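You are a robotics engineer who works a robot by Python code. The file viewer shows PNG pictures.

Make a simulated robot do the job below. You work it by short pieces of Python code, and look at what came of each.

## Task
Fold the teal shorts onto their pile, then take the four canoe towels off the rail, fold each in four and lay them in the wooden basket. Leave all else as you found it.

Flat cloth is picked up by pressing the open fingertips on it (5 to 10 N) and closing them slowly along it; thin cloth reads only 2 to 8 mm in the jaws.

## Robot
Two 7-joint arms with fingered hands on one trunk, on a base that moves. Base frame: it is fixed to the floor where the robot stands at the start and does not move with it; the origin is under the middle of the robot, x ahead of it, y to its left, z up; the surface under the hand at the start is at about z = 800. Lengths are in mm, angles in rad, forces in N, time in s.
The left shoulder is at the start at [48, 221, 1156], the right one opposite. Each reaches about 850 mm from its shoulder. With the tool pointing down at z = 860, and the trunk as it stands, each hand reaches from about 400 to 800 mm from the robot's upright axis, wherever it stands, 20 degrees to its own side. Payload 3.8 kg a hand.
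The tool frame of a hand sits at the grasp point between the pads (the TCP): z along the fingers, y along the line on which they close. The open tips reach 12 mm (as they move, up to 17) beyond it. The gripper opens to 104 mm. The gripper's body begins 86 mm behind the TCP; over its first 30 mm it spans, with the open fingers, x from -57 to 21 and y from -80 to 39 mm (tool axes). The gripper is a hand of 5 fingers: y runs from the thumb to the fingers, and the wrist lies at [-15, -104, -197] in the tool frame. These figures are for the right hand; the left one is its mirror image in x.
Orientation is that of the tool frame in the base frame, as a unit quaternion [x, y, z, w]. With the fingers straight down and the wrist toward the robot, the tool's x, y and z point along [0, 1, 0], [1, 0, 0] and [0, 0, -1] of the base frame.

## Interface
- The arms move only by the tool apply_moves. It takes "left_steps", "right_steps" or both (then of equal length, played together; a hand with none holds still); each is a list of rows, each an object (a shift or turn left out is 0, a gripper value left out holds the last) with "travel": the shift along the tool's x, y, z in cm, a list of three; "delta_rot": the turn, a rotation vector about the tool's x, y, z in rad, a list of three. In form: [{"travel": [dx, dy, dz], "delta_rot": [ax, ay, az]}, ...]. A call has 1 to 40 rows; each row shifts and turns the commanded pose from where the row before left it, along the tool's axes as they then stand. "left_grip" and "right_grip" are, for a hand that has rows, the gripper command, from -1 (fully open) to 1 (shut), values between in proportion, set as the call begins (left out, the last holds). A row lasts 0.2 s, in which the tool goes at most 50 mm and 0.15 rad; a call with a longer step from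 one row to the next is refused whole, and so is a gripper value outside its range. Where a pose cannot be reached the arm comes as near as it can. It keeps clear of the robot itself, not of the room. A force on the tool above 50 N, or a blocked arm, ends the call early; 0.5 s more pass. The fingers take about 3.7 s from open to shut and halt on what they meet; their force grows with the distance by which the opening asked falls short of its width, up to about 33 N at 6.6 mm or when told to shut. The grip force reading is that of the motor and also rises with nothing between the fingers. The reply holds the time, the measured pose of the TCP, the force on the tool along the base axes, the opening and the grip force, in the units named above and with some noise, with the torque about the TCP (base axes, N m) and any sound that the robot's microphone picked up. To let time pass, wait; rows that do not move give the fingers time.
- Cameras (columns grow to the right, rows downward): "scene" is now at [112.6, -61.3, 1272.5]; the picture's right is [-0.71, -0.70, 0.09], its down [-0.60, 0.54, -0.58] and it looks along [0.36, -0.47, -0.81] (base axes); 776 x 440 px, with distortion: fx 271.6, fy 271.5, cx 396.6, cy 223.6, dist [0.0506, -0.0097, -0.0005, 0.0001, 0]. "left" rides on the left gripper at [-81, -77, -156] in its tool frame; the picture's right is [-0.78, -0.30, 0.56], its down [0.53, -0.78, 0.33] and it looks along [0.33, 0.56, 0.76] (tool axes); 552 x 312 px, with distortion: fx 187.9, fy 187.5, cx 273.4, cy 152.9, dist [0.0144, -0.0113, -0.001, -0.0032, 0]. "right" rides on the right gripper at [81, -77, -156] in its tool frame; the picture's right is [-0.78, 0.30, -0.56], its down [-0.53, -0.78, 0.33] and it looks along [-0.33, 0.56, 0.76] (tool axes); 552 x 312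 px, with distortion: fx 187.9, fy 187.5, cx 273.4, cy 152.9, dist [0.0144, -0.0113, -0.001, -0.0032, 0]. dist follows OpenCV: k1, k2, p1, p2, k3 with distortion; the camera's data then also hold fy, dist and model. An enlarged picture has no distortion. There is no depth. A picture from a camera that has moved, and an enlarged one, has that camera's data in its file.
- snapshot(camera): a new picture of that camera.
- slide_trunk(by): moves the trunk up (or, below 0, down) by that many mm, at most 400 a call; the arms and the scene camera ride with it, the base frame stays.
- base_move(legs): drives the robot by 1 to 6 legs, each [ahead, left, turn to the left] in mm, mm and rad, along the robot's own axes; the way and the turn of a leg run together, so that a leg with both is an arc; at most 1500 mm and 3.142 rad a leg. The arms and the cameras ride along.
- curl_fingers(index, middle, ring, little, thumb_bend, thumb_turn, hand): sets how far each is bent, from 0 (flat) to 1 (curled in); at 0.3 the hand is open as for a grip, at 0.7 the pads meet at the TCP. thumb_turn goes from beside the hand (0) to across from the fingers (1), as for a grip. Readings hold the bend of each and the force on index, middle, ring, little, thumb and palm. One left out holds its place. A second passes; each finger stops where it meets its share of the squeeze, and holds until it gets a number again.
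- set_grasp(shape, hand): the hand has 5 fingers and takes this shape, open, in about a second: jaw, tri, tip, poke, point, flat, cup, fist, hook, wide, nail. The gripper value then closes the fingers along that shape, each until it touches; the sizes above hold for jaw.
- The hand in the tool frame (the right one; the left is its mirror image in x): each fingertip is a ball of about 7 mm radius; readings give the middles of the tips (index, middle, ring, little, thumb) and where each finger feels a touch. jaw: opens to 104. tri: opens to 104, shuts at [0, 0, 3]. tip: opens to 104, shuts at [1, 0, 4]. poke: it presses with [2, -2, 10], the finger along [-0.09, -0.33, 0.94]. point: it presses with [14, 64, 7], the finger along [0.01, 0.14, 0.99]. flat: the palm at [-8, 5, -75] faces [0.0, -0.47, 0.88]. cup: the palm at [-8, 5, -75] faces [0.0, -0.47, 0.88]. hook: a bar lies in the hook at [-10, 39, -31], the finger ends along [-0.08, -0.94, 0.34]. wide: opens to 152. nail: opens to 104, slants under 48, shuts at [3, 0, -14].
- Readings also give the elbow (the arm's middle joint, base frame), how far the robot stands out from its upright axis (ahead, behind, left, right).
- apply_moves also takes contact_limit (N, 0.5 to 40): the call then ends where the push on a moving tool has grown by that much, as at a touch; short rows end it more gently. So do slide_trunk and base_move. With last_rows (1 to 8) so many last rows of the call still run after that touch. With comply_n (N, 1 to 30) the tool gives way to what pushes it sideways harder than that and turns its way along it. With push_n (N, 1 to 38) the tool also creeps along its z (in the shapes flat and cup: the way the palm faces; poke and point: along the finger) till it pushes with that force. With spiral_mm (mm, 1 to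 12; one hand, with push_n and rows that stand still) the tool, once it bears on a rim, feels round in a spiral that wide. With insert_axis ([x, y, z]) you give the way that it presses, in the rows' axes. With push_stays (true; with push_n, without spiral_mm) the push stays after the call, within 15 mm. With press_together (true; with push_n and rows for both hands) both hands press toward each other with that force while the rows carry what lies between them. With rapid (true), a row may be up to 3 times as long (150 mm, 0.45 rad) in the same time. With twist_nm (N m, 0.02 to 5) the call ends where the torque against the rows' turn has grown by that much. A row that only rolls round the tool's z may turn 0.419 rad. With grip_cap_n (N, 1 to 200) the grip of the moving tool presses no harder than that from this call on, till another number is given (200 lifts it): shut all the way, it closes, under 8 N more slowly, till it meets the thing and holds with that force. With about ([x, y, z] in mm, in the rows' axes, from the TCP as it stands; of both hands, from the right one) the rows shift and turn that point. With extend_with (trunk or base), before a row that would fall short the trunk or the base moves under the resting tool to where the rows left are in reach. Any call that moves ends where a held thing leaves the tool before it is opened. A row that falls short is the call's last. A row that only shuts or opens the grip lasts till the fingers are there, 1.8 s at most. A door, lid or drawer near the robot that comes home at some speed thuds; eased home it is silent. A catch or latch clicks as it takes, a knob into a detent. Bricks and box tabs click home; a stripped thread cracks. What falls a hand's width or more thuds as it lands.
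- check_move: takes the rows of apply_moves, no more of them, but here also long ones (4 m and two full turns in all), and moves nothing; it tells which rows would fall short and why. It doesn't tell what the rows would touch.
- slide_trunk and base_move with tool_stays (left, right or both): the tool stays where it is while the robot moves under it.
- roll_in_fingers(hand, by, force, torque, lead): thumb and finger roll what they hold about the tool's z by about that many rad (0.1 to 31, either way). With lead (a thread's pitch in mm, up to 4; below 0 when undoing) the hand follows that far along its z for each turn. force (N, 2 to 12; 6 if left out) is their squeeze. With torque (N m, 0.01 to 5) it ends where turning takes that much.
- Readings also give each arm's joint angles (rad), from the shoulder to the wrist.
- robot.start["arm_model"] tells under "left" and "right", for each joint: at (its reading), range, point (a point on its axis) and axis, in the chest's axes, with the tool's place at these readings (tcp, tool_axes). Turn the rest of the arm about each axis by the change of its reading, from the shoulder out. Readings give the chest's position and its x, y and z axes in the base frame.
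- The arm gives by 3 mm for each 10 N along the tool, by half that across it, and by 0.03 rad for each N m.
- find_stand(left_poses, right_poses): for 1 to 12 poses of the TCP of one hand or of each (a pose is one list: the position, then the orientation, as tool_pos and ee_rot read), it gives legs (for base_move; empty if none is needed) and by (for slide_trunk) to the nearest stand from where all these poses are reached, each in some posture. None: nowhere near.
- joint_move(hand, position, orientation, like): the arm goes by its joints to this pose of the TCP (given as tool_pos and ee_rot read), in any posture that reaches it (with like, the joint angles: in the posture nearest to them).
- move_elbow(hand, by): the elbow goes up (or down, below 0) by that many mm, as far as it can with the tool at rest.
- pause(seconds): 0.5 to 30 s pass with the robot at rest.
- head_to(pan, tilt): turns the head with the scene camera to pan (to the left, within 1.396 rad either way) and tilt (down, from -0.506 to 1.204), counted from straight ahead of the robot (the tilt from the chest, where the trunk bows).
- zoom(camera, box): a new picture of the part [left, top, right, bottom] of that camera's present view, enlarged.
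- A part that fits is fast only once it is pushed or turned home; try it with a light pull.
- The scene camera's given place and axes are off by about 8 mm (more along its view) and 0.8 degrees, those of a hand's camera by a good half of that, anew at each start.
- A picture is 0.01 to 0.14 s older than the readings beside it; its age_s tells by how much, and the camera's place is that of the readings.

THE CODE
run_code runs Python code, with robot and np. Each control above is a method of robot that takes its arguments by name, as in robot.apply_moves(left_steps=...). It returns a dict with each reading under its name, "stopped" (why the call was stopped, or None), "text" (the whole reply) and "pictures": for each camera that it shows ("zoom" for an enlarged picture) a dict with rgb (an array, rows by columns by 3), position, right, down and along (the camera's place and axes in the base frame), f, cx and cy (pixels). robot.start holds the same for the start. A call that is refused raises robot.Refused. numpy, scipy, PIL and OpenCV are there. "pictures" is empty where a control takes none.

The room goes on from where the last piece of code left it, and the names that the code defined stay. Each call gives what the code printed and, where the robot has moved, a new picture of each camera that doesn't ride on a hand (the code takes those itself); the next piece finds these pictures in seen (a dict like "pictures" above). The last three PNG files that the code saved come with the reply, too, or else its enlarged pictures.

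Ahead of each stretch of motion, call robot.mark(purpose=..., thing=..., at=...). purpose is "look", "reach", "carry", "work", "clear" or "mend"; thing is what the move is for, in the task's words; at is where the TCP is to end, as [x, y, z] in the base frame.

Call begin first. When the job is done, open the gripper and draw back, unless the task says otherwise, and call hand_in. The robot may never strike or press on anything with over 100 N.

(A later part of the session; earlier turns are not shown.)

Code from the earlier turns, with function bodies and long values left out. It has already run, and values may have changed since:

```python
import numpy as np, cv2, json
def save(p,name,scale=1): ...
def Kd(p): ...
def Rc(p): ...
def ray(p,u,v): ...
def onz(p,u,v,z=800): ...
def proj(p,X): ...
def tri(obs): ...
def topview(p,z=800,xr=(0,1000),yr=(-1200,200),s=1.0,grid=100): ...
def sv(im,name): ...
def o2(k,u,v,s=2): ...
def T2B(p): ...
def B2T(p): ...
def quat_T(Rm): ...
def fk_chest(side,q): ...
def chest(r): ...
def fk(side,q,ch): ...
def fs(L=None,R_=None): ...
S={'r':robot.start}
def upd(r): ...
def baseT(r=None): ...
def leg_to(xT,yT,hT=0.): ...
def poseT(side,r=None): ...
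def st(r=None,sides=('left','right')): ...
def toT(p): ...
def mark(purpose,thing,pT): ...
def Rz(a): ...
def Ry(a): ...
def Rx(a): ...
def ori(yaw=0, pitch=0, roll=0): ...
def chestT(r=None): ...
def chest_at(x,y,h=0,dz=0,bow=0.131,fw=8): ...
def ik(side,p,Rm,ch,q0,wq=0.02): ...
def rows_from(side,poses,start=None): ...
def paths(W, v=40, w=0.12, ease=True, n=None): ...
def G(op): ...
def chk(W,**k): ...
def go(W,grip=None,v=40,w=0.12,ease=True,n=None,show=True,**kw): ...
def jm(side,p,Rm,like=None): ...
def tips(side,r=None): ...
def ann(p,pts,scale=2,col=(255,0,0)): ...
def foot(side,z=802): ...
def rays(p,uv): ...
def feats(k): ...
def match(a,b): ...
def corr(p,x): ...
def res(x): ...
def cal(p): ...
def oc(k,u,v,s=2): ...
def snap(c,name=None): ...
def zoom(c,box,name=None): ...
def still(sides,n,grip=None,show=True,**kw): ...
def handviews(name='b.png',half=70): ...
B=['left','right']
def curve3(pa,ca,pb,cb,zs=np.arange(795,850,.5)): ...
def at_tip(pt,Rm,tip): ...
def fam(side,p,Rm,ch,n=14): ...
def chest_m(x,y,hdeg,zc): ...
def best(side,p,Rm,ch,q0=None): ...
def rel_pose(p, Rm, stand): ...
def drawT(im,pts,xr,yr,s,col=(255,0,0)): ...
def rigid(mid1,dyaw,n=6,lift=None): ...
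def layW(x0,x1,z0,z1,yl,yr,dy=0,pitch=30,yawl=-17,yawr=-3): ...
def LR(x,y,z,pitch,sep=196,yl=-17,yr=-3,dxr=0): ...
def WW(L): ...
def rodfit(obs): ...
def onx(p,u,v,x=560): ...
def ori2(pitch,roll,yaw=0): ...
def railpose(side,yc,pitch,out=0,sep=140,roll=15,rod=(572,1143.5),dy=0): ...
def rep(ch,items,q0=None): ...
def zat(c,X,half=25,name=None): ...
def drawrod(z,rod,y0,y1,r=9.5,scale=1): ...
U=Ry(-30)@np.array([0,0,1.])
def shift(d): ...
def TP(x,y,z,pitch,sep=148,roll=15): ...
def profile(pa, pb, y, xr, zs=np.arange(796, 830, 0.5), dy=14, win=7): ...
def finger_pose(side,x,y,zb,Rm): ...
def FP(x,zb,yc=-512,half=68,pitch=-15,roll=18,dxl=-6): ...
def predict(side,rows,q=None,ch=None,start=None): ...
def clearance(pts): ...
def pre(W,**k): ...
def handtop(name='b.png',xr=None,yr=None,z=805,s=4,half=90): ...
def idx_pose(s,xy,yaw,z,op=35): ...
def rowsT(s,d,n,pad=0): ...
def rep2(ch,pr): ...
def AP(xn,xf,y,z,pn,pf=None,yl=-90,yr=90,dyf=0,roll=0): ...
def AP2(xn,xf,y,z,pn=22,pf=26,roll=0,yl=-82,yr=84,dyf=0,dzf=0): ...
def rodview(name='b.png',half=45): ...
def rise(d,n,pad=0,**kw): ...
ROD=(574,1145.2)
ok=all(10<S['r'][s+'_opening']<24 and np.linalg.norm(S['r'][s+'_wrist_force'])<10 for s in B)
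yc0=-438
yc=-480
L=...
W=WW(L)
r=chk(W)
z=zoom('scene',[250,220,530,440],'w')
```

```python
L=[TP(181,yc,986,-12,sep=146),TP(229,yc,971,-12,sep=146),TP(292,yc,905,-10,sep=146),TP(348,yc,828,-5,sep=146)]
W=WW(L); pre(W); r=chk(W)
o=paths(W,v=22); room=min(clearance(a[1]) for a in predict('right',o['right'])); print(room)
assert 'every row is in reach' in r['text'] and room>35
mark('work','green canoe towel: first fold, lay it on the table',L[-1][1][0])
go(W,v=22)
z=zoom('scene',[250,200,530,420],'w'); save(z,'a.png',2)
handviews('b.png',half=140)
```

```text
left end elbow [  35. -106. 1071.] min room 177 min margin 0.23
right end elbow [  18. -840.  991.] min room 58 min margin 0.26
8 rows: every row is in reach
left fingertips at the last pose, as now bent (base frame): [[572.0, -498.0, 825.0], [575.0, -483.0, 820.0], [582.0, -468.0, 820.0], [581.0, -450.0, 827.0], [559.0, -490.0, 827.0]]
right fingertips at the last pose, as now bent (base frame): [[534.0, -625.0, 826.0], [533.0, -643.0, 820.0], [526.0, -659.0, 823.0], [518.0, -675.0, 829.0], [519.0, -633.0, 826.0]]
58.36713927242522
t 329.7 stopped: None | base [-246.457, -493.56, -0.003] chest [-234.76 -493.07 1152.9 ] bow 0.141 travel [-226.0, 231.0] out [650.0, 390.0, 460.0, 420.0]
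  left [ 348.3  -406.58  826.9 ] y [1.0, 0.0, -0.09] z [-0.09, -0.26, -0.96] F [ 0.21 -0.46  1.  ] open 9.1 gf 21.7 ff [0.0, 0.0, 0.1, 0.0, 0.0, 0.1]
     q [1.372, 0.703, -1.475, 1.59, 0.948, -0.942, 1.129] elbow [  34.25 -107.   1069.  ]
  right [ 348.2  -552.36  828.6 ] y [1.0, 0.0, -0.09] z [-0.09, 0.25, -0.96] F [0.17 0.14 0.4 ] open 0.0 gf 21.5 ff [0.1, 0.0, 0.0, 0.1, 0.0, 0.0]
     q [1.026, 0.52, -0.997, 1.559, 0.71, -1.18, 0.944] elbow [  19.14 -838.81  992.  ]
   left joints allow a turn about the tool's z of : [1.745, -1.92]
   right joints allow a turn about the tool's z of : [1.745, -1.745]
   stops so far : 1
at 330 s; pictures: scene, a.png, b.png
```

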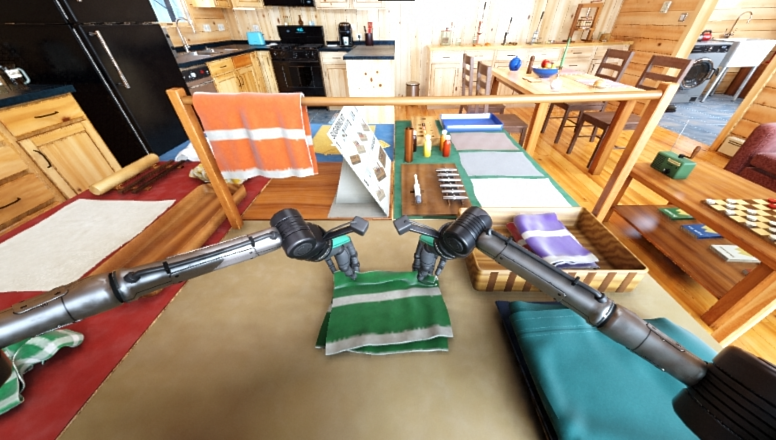

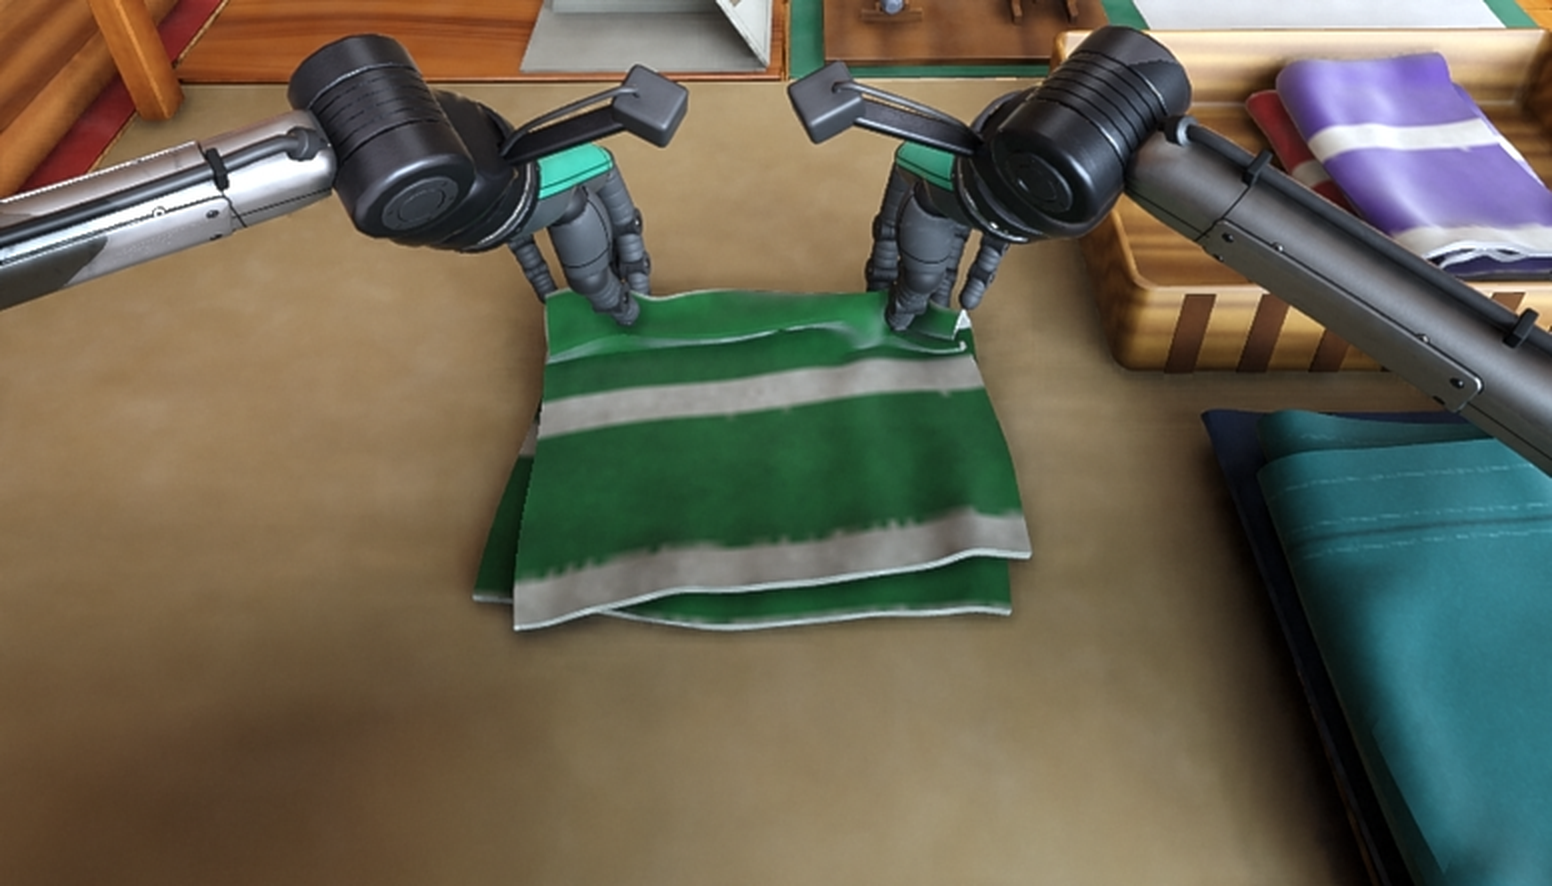

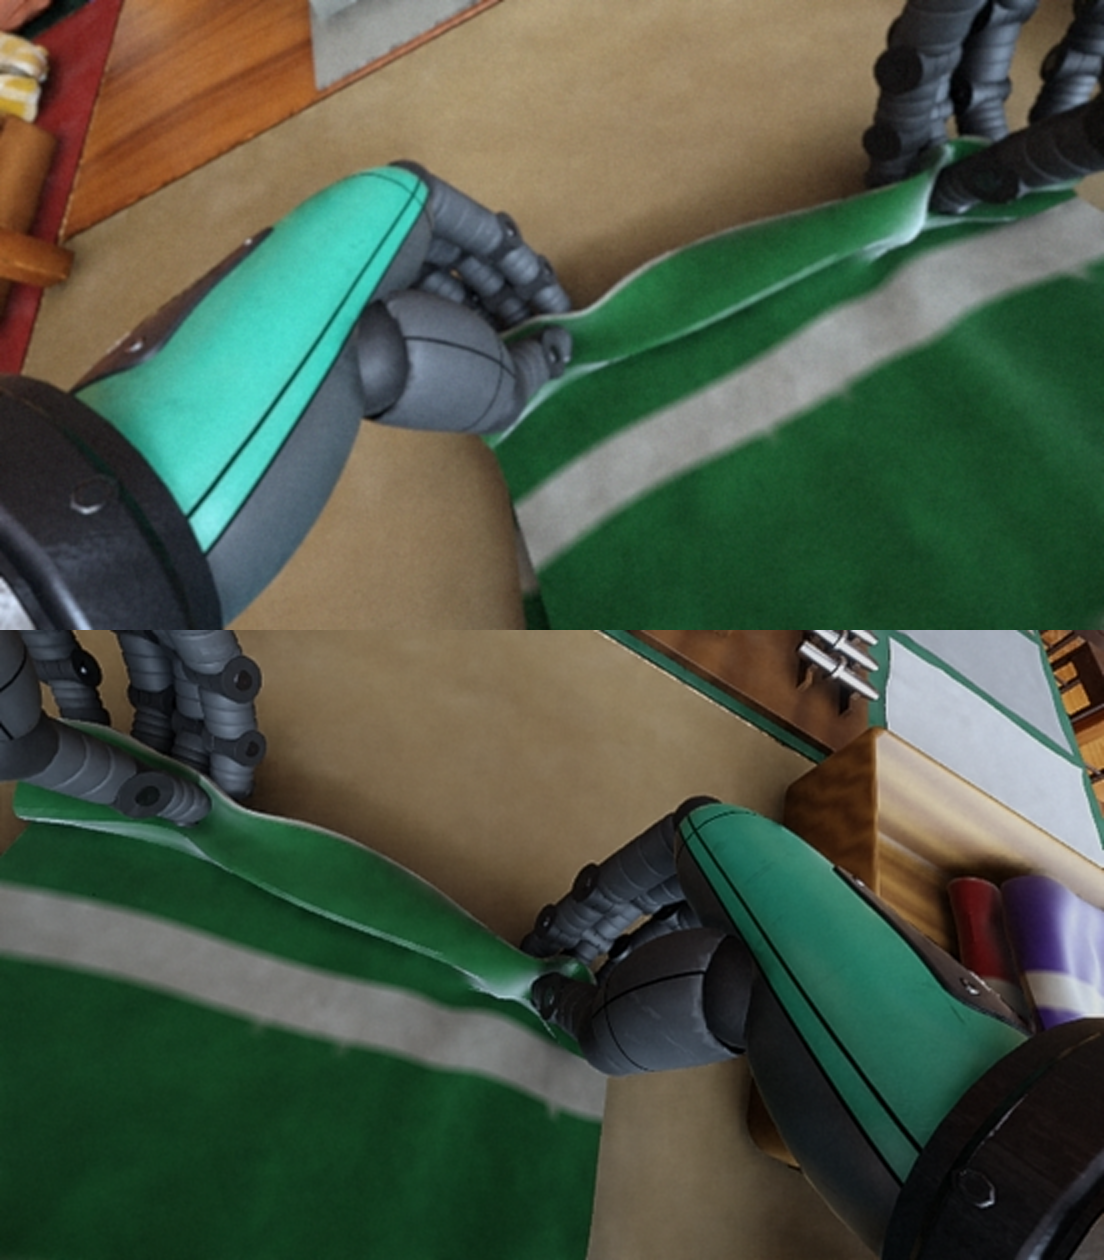

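```python
print([onz(*oc('w',u,v),zz).round(0) for u,v,zz in ((515,628,807),(474,600,803),(1030,555,808),(1010,612,803))])
pl,Rl=poseT('left'); pr,Rr=poseT('right')
mark('clear','green canoe towel',pr+[16,0,40])
go(WW([((pl+[14,0,3],Rl),(pr+[14,0,2],Rr))]),n=2,ease=False,show=False)
go(WW([((pl+[22,0,8],Rl),(pr+[22,0,7],Rr))]),grip=G(44),n=5,ease=False,show=False)
W=WW([((pl+[20,4,40],Rl),(pr+[22,0,38],Rr)),(([268,-385,872],ori(-60,3,-5)),([352,-560,872],ori(62,3,5)))])
pre(W); r=chk(W)
assert 'every row is in reach' in r['text']
mark('reach','green canoe towel: centre line',[345,-485,825])
go(W,grip=G(60),v=36,w=0.14)
z=zoom('scene',[250,200,530,420],'w'); save(z,'a.png',2)
sv(topview(z,z=808,xr=(100,450),yr=(-680,-300),s=2.5,grid=50),'c.png')
ims=[]
for s,c in (('left',[270,-420,805]),('right',[290,-560,805])):
    zz=zat(s,c,150); ims.append(topview(zz,z=808,xr=(140,420),yr=(c[1]-110,c[1]+110),s=3,grid=50))
sv(np.hstack(ims),'b.png')
```

```text
[array([ 178., -374.,  807.]), array([ 194., -352.,  803.]), array([ 209., -609.,  808.]), array([ 184., -596.,  803.])]
left end elbow [ -19.  -44. 1091.] min room 207 min margin 0.67
right end elbow [  30. -852. 1020.] min room 72 min margin 0.79
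12 rows: every row is in reach
left fingertips at the last pose, as now bent (base frame): [[490.0, -480.0, 871.0], [507.0, -475.0, 871.0], [523.0, -470.0, 875.0], [537.0, -466.0, 887.0], [479.0, -422.0, 866.0]]
right fingertips at the last pose, as now bent (base frame): [[545.0, -612.0, 871.0], [557.0, -624.0, 871.0], [569.0, -635.0, 874.0], [582.0, -644.0, 888.0], [510.0, -661.0, 866.0]]
t 334.6 stopped: None | base [-246.457, -493.56, -0.003] chest [-234.42 -493.2  1152.3 ] bow 0.142 travel [-226.0, 231.0] out [670.0, 390.0, 520.0, 440.0]
  left [ 267.28 -384.81  872.1 ] y [0.5, -0.86, 0.1] z [0.05, -0.09, -1.0] F [-0.17 -0.14  0.3 ] open 58.1 gf 0.1 ff [0.1, 0.1, 0.1, 0.0, 0.0, 0.0]
     q [1.389, 0.995, -1.436, 1.845, 1.56, -0.759, -0.288] elbow [ -18.35  -44.37 1091.9 ]
  right [ 352.27 -559.62  873.  ] y [0.47, 0.88, 0.11] z [0.05, 0.09, -0.99] F [ 0.22 -0.05 -0.3 ] open 58.9 gf 0.1 ff [0.0, 0.0, 0.0, 0.1, 0.1, 0.0]
     q [1.127, 0.565, -0.949, 1.41, 1.381, -1.059, -0.506] elbow [  29.46 -851.69 1018.1 ]
   left joints allow a turn about the tool's z of : [2.793, -2.967]
   right joints allow a turn about the tool's z of : [3.142, -1.047]
   stops so far : 1
at 335 s; pictures: scene, a.png, c.png, b.png
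```

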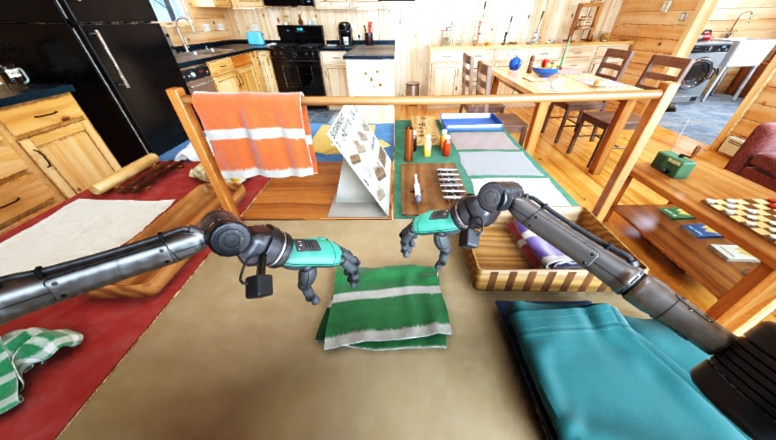

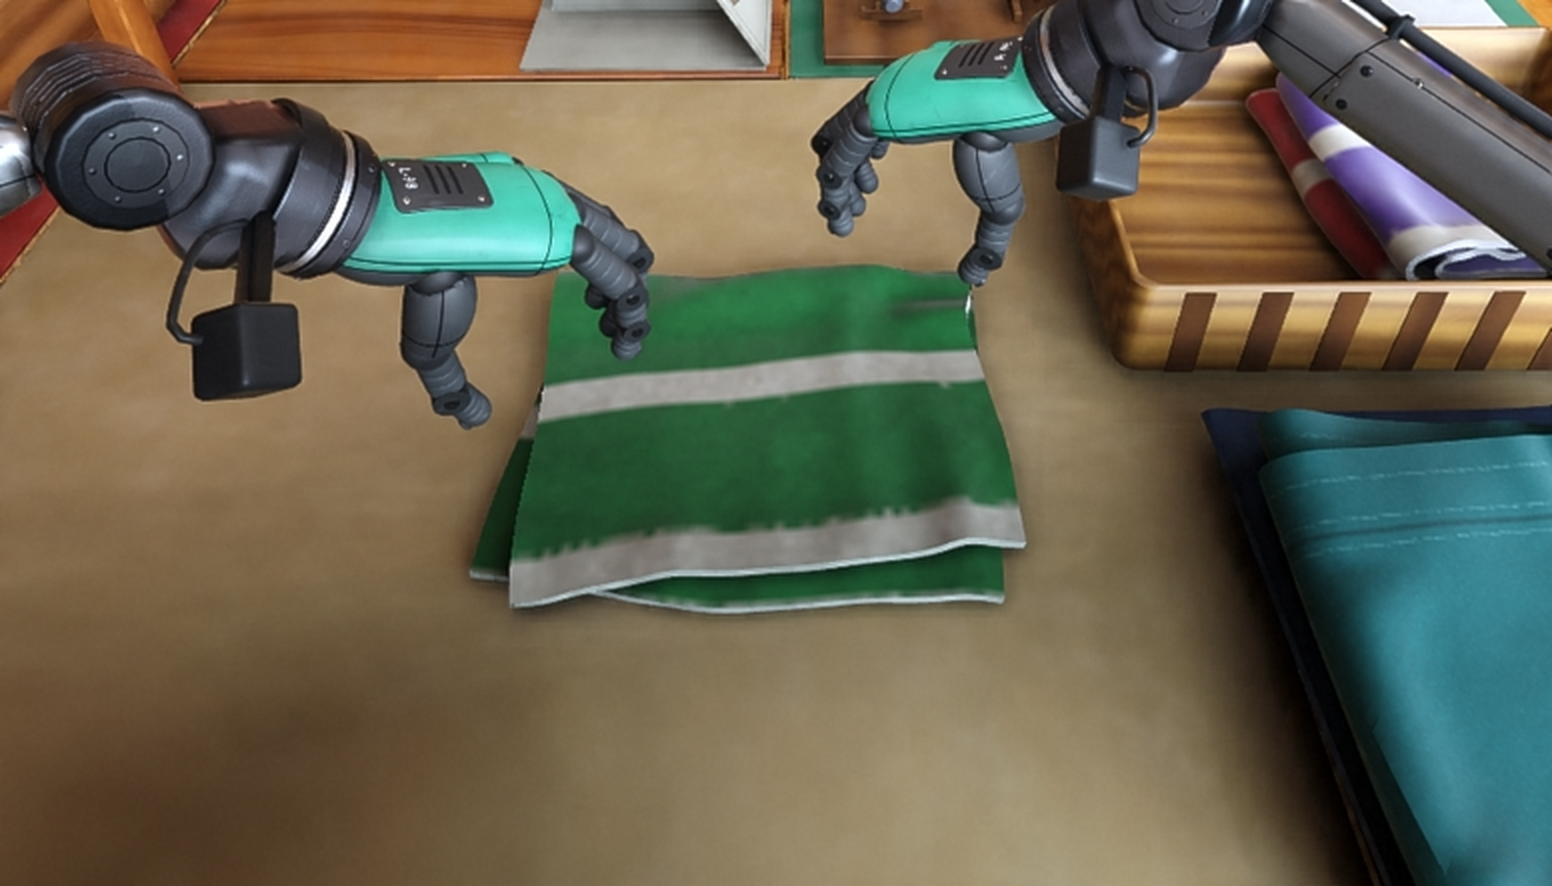

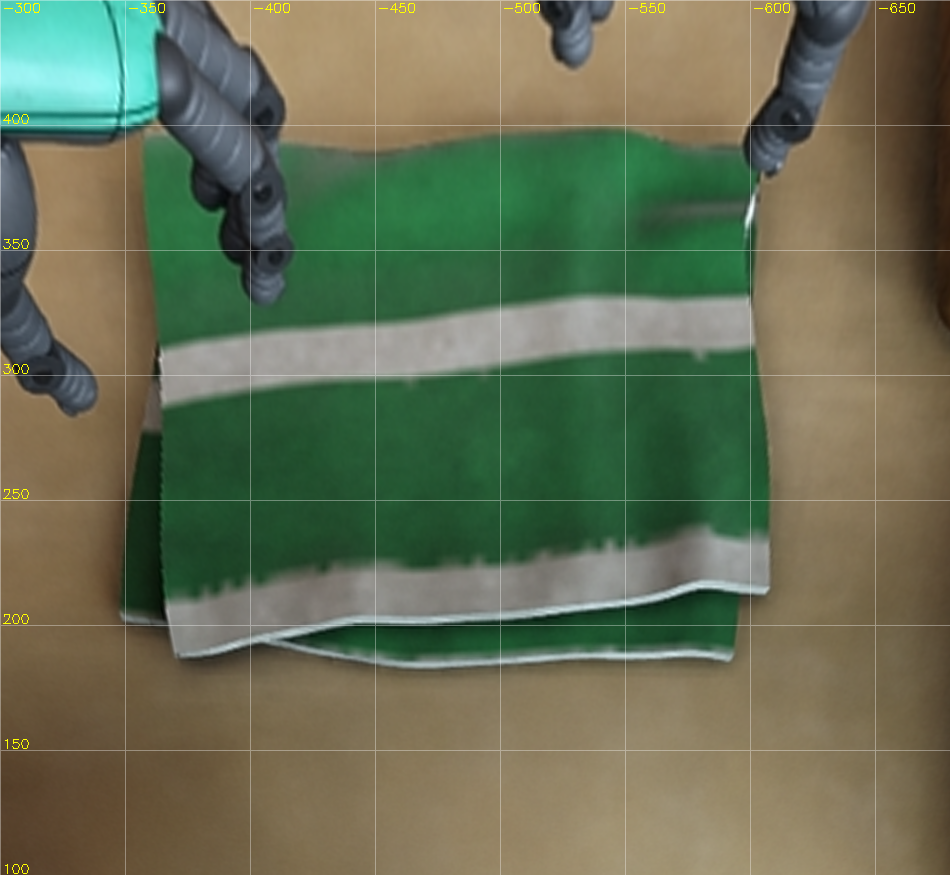

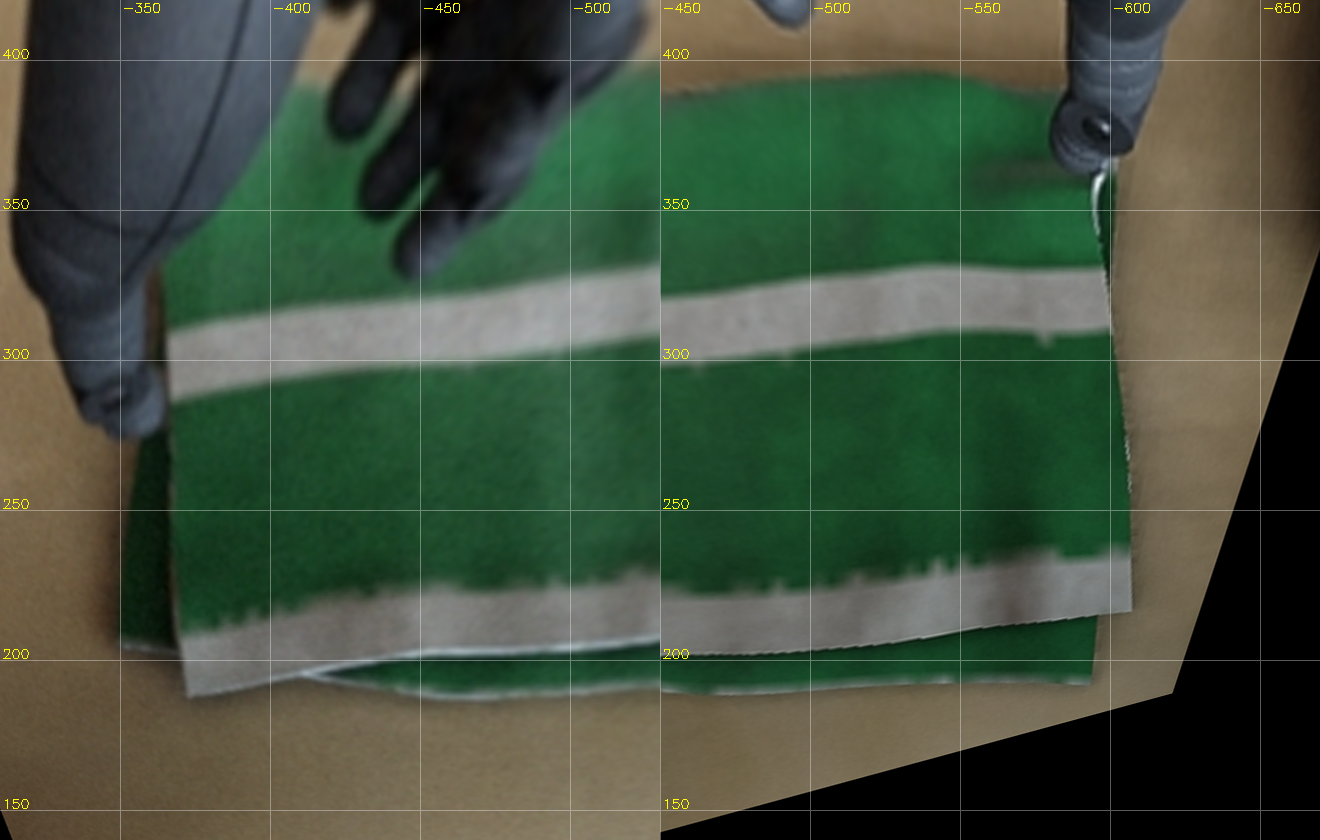

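```python
qL=np.array(S['r']['left_joint angles']); qR=np.array(S['r']['right_joint angles'])
for stand in [(-242,-650,0),(-242,-670,2)]:
    ch=chest_m(*stand,1152); print(stand)
    for y,z,ro in ((-728,955,22),(-695,905,29),(-735,895,26),(-783,850,5)):
        print('   ',y,z,ro,rep2(ch,AP2(376,499,y,z,23,28,ro,yl=-84,yr=82)))
RN=ori(-87,5)@Rx(-1); RF=ori(87,6)@Rx(-1)
W={'left':[([232,-462,848],RN),([228,-477,824],RN)],
   'right':[([353,-488,850],RF),([353,-477,826],RF)]}
pre(W); r=chk(W)
assert 'every row is in reach' in r['text']
mark('reach','green canoe towel: centre line',W['right'][-1][0])
go(W,grip=G(60),v=30,show=False)
still(B,7,push_n=8,grip_cap_n=20)
print(tips('left').round(0),tips('right').round(0))
z=zoom('scene',[250,200,530,420],'w'); save(z,'a.png',2)
```

```text
(-242, -650, 0)
    -728 955 22 l e0 m0.44 q4 1.04 el[ 101. -447. 1145.] | r e0 m0.65 q4 0.69 el[  82. -926. 1056.]
    -695 905 29 l e0 m0.46 q4 1.06 el[ 100. -440. 1119.] | r e0 m0.48 q4 0.51 el[  81. -892. 1041.]
    -735 895 26 l e0 m0.36 q4 0.94 el[  97. -472. 1114.] | r e0 m0.46 q4 0.49 el[  80. -906. 1042.]
    -783 850 5 l e0 m0.42 q4 0.98 el[  91. -452. 1070.] | r e0 m0.49 q4 0.52 el[  81. -920. 1051.]
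(-242, -670, 2)
    -728 955 22 l e0 m0.45 q4 1.05 el[  94. -453. 1144.] | r e0 m0.69 q4 0.78 el[  86. -946. 1047.]
    -695 905 29 l e0 m0.47 q4 1.07 el[  93. -446. 1118.] | r e0 m0.58 q4 0.63 el[  83. -915. 1027.]
    -735 895 26 l e0 m0.37 q4 0.96 el[  90. -477. 1113.] | r e0 m0.60 q4 0.63 el[  80. -928. 1025.]
    -783 850 5 l e0 m0.43 q4 0.99 el[  83. -459. 1069.] | r e0 m0.62 q4 0.65 el[  83. -946. 1040.]
left end elbow [  31. -102. 1066.] min room 174 min margin 0.67
right end elbow [  65. -763. 1021.] min room 86 min margin 0.65
6 rows: every row is in reach
left fingertips at the last pose, as now bent (base frame): [[416.0, -566.0, 820.0], [433.0, -569.0, 822.0], [449.0, -572.0, 827.0], [463.0, -576.0, 841.0], [435.0, -493.0, 820.0]]
right fingertips at the last pose, as now bent (base frame): [[554.0, -523.0, 821.0], [571.0, -527.0, 823.0], [586.0, -531.0, 827.0], [599.0, -532.0, 842.0], [539.0, -596.0, 821.0]]
t 338.2 stopped: None | base [-246.457, -493.56, -0.003] chest [-236.31 -493.03 1152.6 ] bow 0.140 travel [-226.0, 231.0] out [660.0, 390.0, 460.0, 340.0]
  left [ 229.34 -477.84  814.5 ] y [0.05, -1.0, 0.02] z [0.1, -0.02, -1.0] F [-0.59  1.2   8.2 ] open 60.0 gf 0.1 ff [0.0, 0.0, 0.1, 0.0, 0.1, 0.0]
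     q [1.335, 0.709, -1.501, 1.726, 1.571, -0.824, -0.656] elbow [  30.97 -105.72 1060.1 ]
  right [ 353.65 -476.2   814.1 ] y [0.06, 1.0, 0.02] z [0.11, 0.02, -0.99] F [-1.43 -1.36  6.7 ] open 59.7 gf 0.0 ff [0.1, 0.1, 0.1, 0.0, 0.1, 0.0]
     q [1.189, 0.232, -1.035, 1.011, 1.428, -1.129, -1.03] elbow [  62.77 -757.7  1015.2 ]
   left_mean force : [0.13, 0.71, 4.03]
   right_mean force : [-0.79, -0.65, 3.59]
   left joints allow a turn about the tool's z of : [1.745, -3.142]
   right joints allow a turn about the tool's z of : [1.571, -0.349]
   stops so far : 1
[[ 225. -514.  811.]
 [ 243. -514.  813.]
 [ 259. -513.  818.]
 [ 273. -513.  831.]
 [ 227. -439.  810.]] [[ 350. -439.  811.]
 [ 368. -439.  812.]
 [ 383. -441.  817.]
 [ 396. -440.  831.]
 [ 353. -514.  810.]]
at 338 s; pictures: scene, a.png
```

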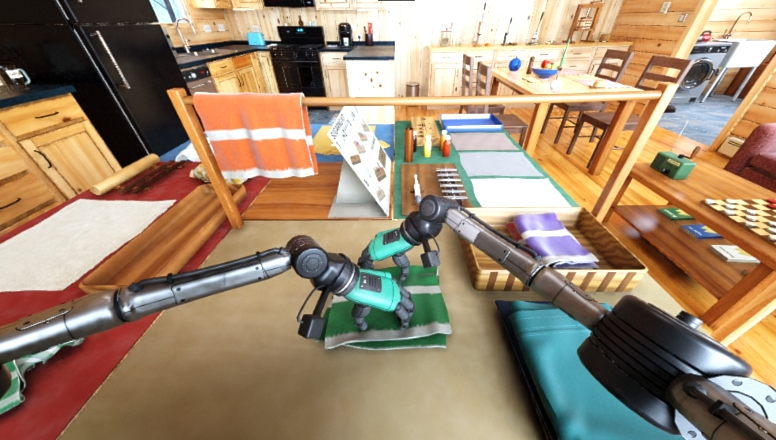

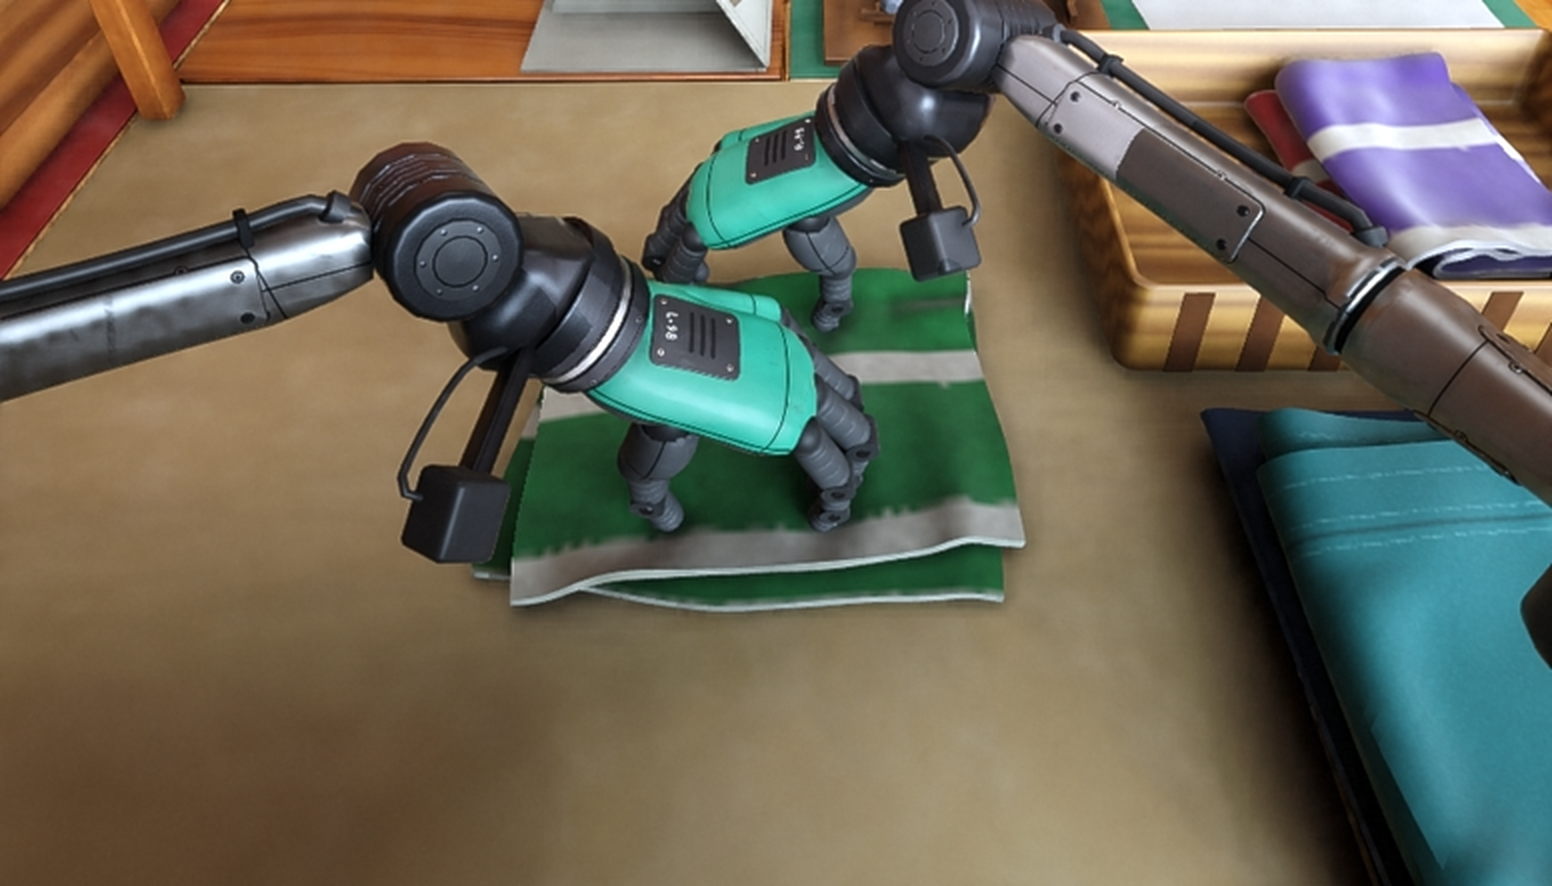

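```python
still(B,13,grip=1.0,push_n=8,show=False)
print(np.array(S['r']['left_fingertips'])[[0,1,4]],np.array(S['r']['right_fingertips'])[[0,1,4]],S['r']['left_gripper_force'],S['r']['right_gripper_force'])
assert all(np.array(S['r'][s+'_fingertips'])[4,1]<-8 for s in B)
pl,_=poseT('left'); pr,_=poseT('right')
BST2=(-243,-672,2)
cp=[rel_pose(p,Rm,BST2) for p,Rm in AP2(360,483,-728,1022,21,25,8,yl=-84,yr=83)]
W=WW([((pl+[0,0,45],RN),(pr+[-1,0,45],RF)),(([250,-488,950],ori(-87,10)),([373,-488,950],ori(85,12))),(cp[0],cp[1])])
print(cp[0][0],cp[1][0]); pre(W); r=chk(W)
assert 'every row is in reach' in r['text']
mark('work','green canoe towel: cross fold',W['right'][-1][0])
go(W,v=34)
z=zoom('scene',[300,130,580,350],'w'); save(z,'a.png',2)
handviews('b.png',half=130)
```

```text
[[ -7.    1.9   3.5]
 [ 13.3   2.1   5.3]
 [  0.7 -16.5   3. ]] [[  6.    3.2   3.9]
 [-13.    2.    5. ]
 [  0.9 -17.3   3.7]] 20.2 20.0
[ 354.51 -580.02 1021.19] [ 478.12 -568.9  1023.51]
left end elbow [  95. -240. 1164.] min room 184 min margin 0.61
right end elbow [  85. -780. 1103.] min room 89 min margin 0.65
9 rows: every row is in reach
left fingertips at the last pose, as now bent (base frame): [[525.0, -659.0, 1007.0], [543.0, -663.0, 1013.0], [555.0, -665.0, 1023.0], [565.0, -670.0, 1040.0], [535.0, -643.0, 1013.0]]
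right fingertips at the last pose, as now bent (base frame): [[651.0, -673.0, 1013.0], [667.0, -681.0, 1019.0], [676.0, -689.0, 1028.0], [683.0, -693.0, 1046.0], [647.0, -693.0, 1012.0]]
t 346.2 stopped: None | base [-246.457, -493.56, -0.003] chest [-234.42 -493.2  1152.7 ] bow 0.141 travel [-226.0, 231.0] out [770.0, 390.0, 320.0, 360.0]
  left [ 356.31 -578.6  1014.3 ] y [0.06, -0.99, -0.11] z [0.35, 0.12, -0.93] F [ 1.35 -0.5   0.1 ] open 0.0 gf 19.8 ff [0.1, 0.0, 0.0, 0.1, 0.0, 0.1]
     q [1.744, 0.208, -1.41, 1.21, 1.545, -1.108, -0.646] elbow [  96.51 -241.44 1161.1 ]
  right [ 480.55 -568.75 1018.6 ] y [0.14, 0.97, 0.19] z [0.42, 0.11, -0.9] F [-1.   -0.13 -0.3 ] open 0.0 gf 19.9 ff [0.0, 0.0, 0.1, 0.0, 0.0, 0.0]
     q [1.48, 0.288, -0.813, 0.817, 1.487, -1.15, -1.23] elbow [  87.02 -777.89 1101.  ]
   left joints allow a turn about the tool's z of : [0.698, -2.618]
   right joints allow a turn about the tool's z of : [0.873, -0.175]
   stops so far : 1
at 347 s; pictures: scene, a.png, b.png
```

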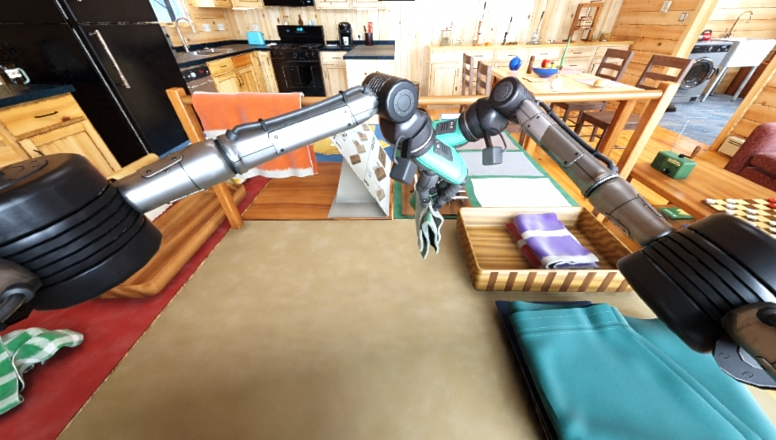

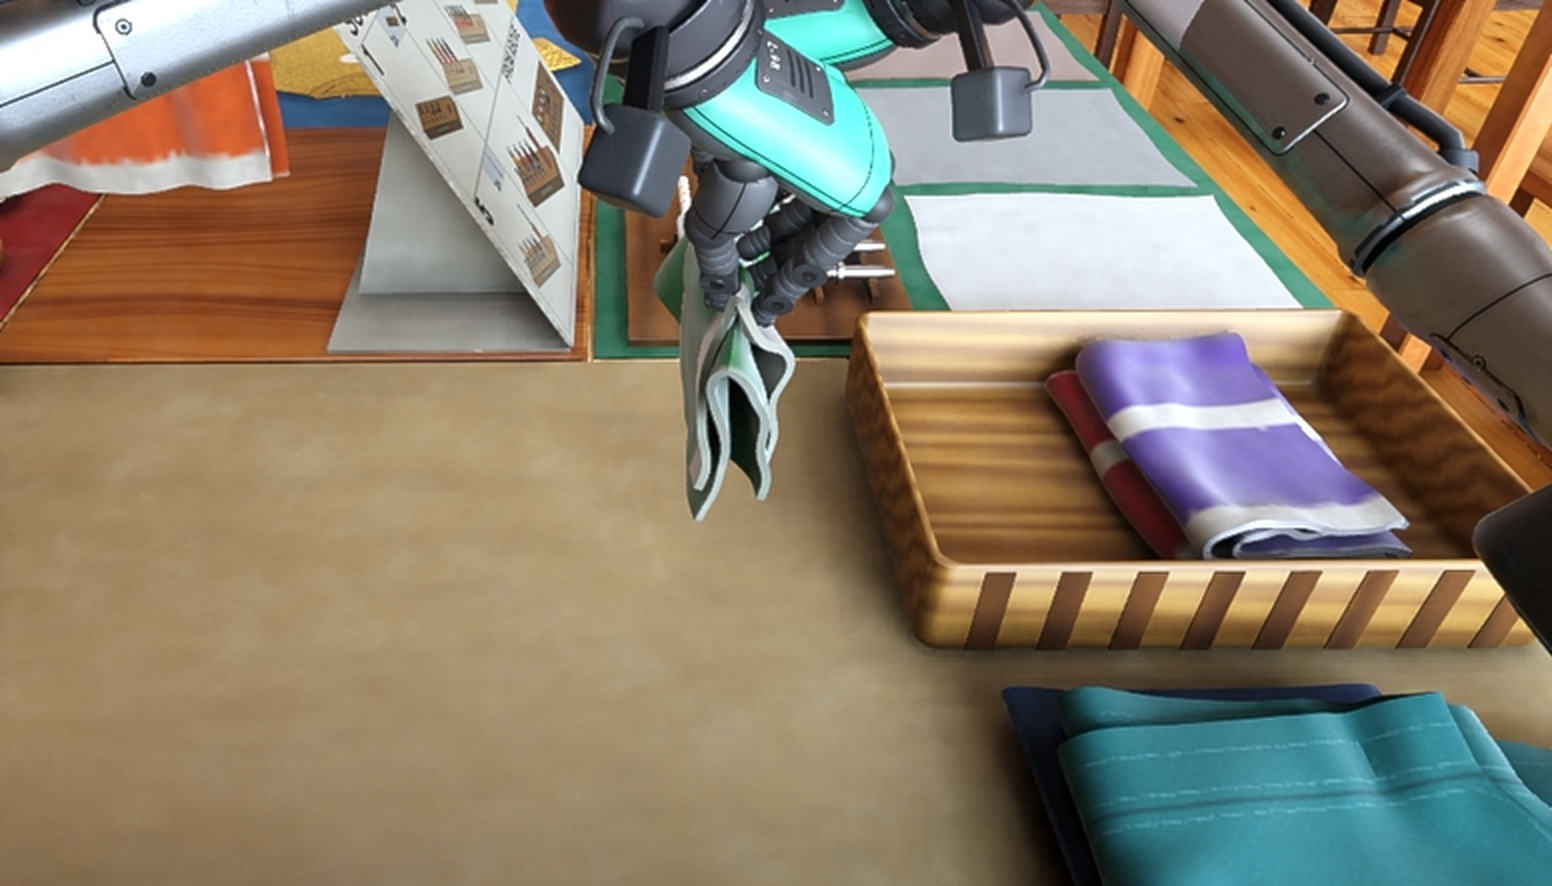

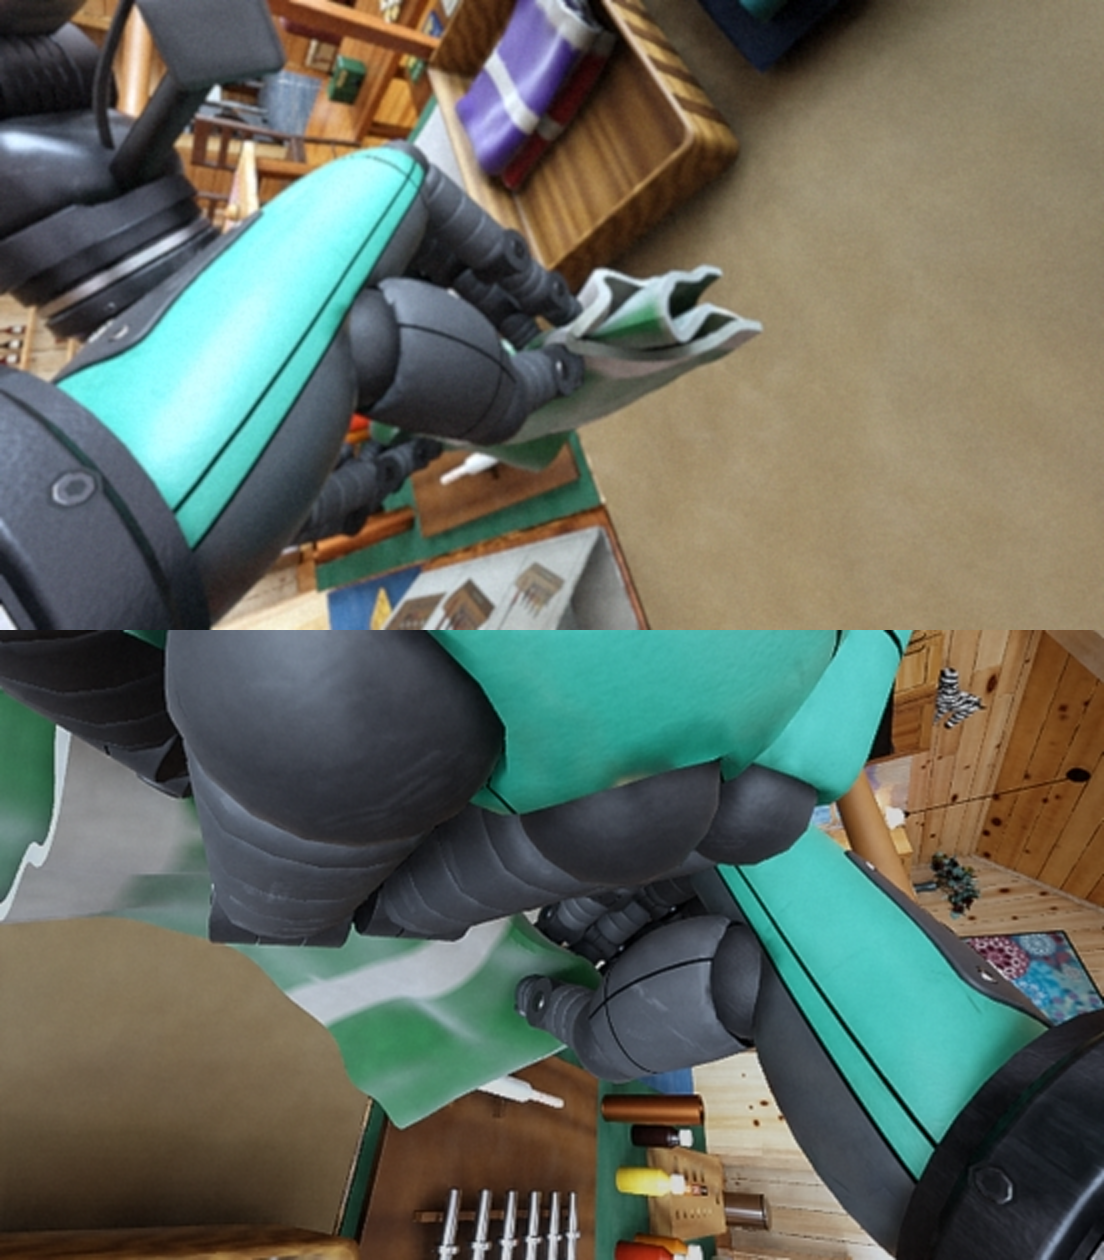

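```python
mark('carry','green canoe towel: into the wooden basket',[499,-715,935])
upd(robot.base_move(legs=[leg_to(BST2[0],BST2[1],np.radians(BST2[2]))])); st()
A=lambda y,z,ro,xn=377,pn=23,pf=28: AP2(xn,xn+122,y,z,pn,pf,ro,yl=-84,yr=82)
L=[A(-738,990,13),A(-734,948,21),A(-704,932,28)]
W=WW(L); pre(W); r=chk(W)
assert 'every row is in reach' in r['text']
go(W,v=24)
zz=zat('left',[420,-715,860],90,'zl'); save(zz,'b.png',2)
z=zat('scene',[400,-740,870],55,'w'); save(z,'a.png',2)
save(snap('right','sr'),'c.png',2)
```

```text
t 349.2 stopped: None | base [-240.629, -668.968, 0.037] chest [-231.4  -669.78 1152.7 ] bow 0.141 travel [-225.0, 231.0] out [770.0, 390.0, 350.0, 360.0]
  left [ 362.38 -732.69 1013.6 ] y [0.1, -0.99, -0.11] z [0.34, 0.13, -0.93] F [ 0.9   0.11 -0.4 ] open 0.0 gf 19.9 ff [0.0, 0.0, 0.0, 0.0, 0.0, 0.0]
     q [1.742, 0.209, -1.41, 1.213, 1.543, -1.103, -0.646] elbow [  90.03 -405.97 1161.1 ]
  right [ 486.07 -718.35 1018.3 ] y [0.11, 0.98, 0.19] z [0.42, 0.12, -0.9] F [-1.21 -0.08 -0.1 ] open 0.0 gf 19.9 ff [0.0, 0.0, 0.0, 0.1, 0.0, 0.0]
     q [1.478, 0.288, -0.815, 0.822, 1.485, -1.148, -1.225] elbow [ 101.3  -942.89 1101.1 ]
   stops so far : 1
left end elbow [  94. -451. 1150.] min room 230 min margin 0.44
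right end elbow [  83. -930. 1033.] min room 100 min margin 0.63
5 rows: every row is in reach
left fingertips at the last pose, as now bent (base frame): [[515.0, -792.0, 921.0], [534.0, -797.0, 929.0], [545.0, -801.0, 940.0], [552.0, -812.0, 954.0], [525.0, -778.0, 932.0]]
right fingertips at the last pose, as now bent (base frame): [[640.0, -800.0, 932.0], [657.0, -811.0, 939.0], [665.0, -822.0, 945.0], [669.0, -832.0, 961.0], [638.0, -820.0, 925.0]]
t 351.2 stopped: None | base [-240.629, -668.968, 0.037] chest [-231.1  -670.63 1152.2 ] bow 0.142 travel [-225.0, 231.0] out [780.0, 390.0, 350.0, 350.0]
  left [ 378.31 -711.28  928.8 ] y [0.1, -0.9, -0.43] z [0.39, 0.44, -0.81] F [ 1.06 -0.16 -0.4 ] open 0.0 gf 19.4 ff [0.0, 0.1, 0.1, 0.0, 0.1, 0.1]
     q [1.726, 0.056, -1.616, 1.061, 1.384, -1.162, -0.681] elbow [  93.62 -451.45 1150.  ]
  right [ 499.93 -697.74  936.2 ] y [0.12, 0.85, 0.52] z [0.47, 0.41, -0.78] F [-0.91 -0.52 -0.4 ] open 0.0 gf 20.1 ff [0.0, 0.1, 0.0, 0.0, 0.1, 0.0]
     q [1.218, 0.223, -0.583, 0.724, 1.702, -0.937, -1.56] elbow [  82.59 -929.72 1032.1 ]
   left joints allow a turn about the tool's z of : [0.524, -2.269]
   right joints allow a turn about the tool's z of : [0.524, -0.175]
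   stops so far : 1
at 351 s; pictures: scene, b.png, a.png, c.png
```

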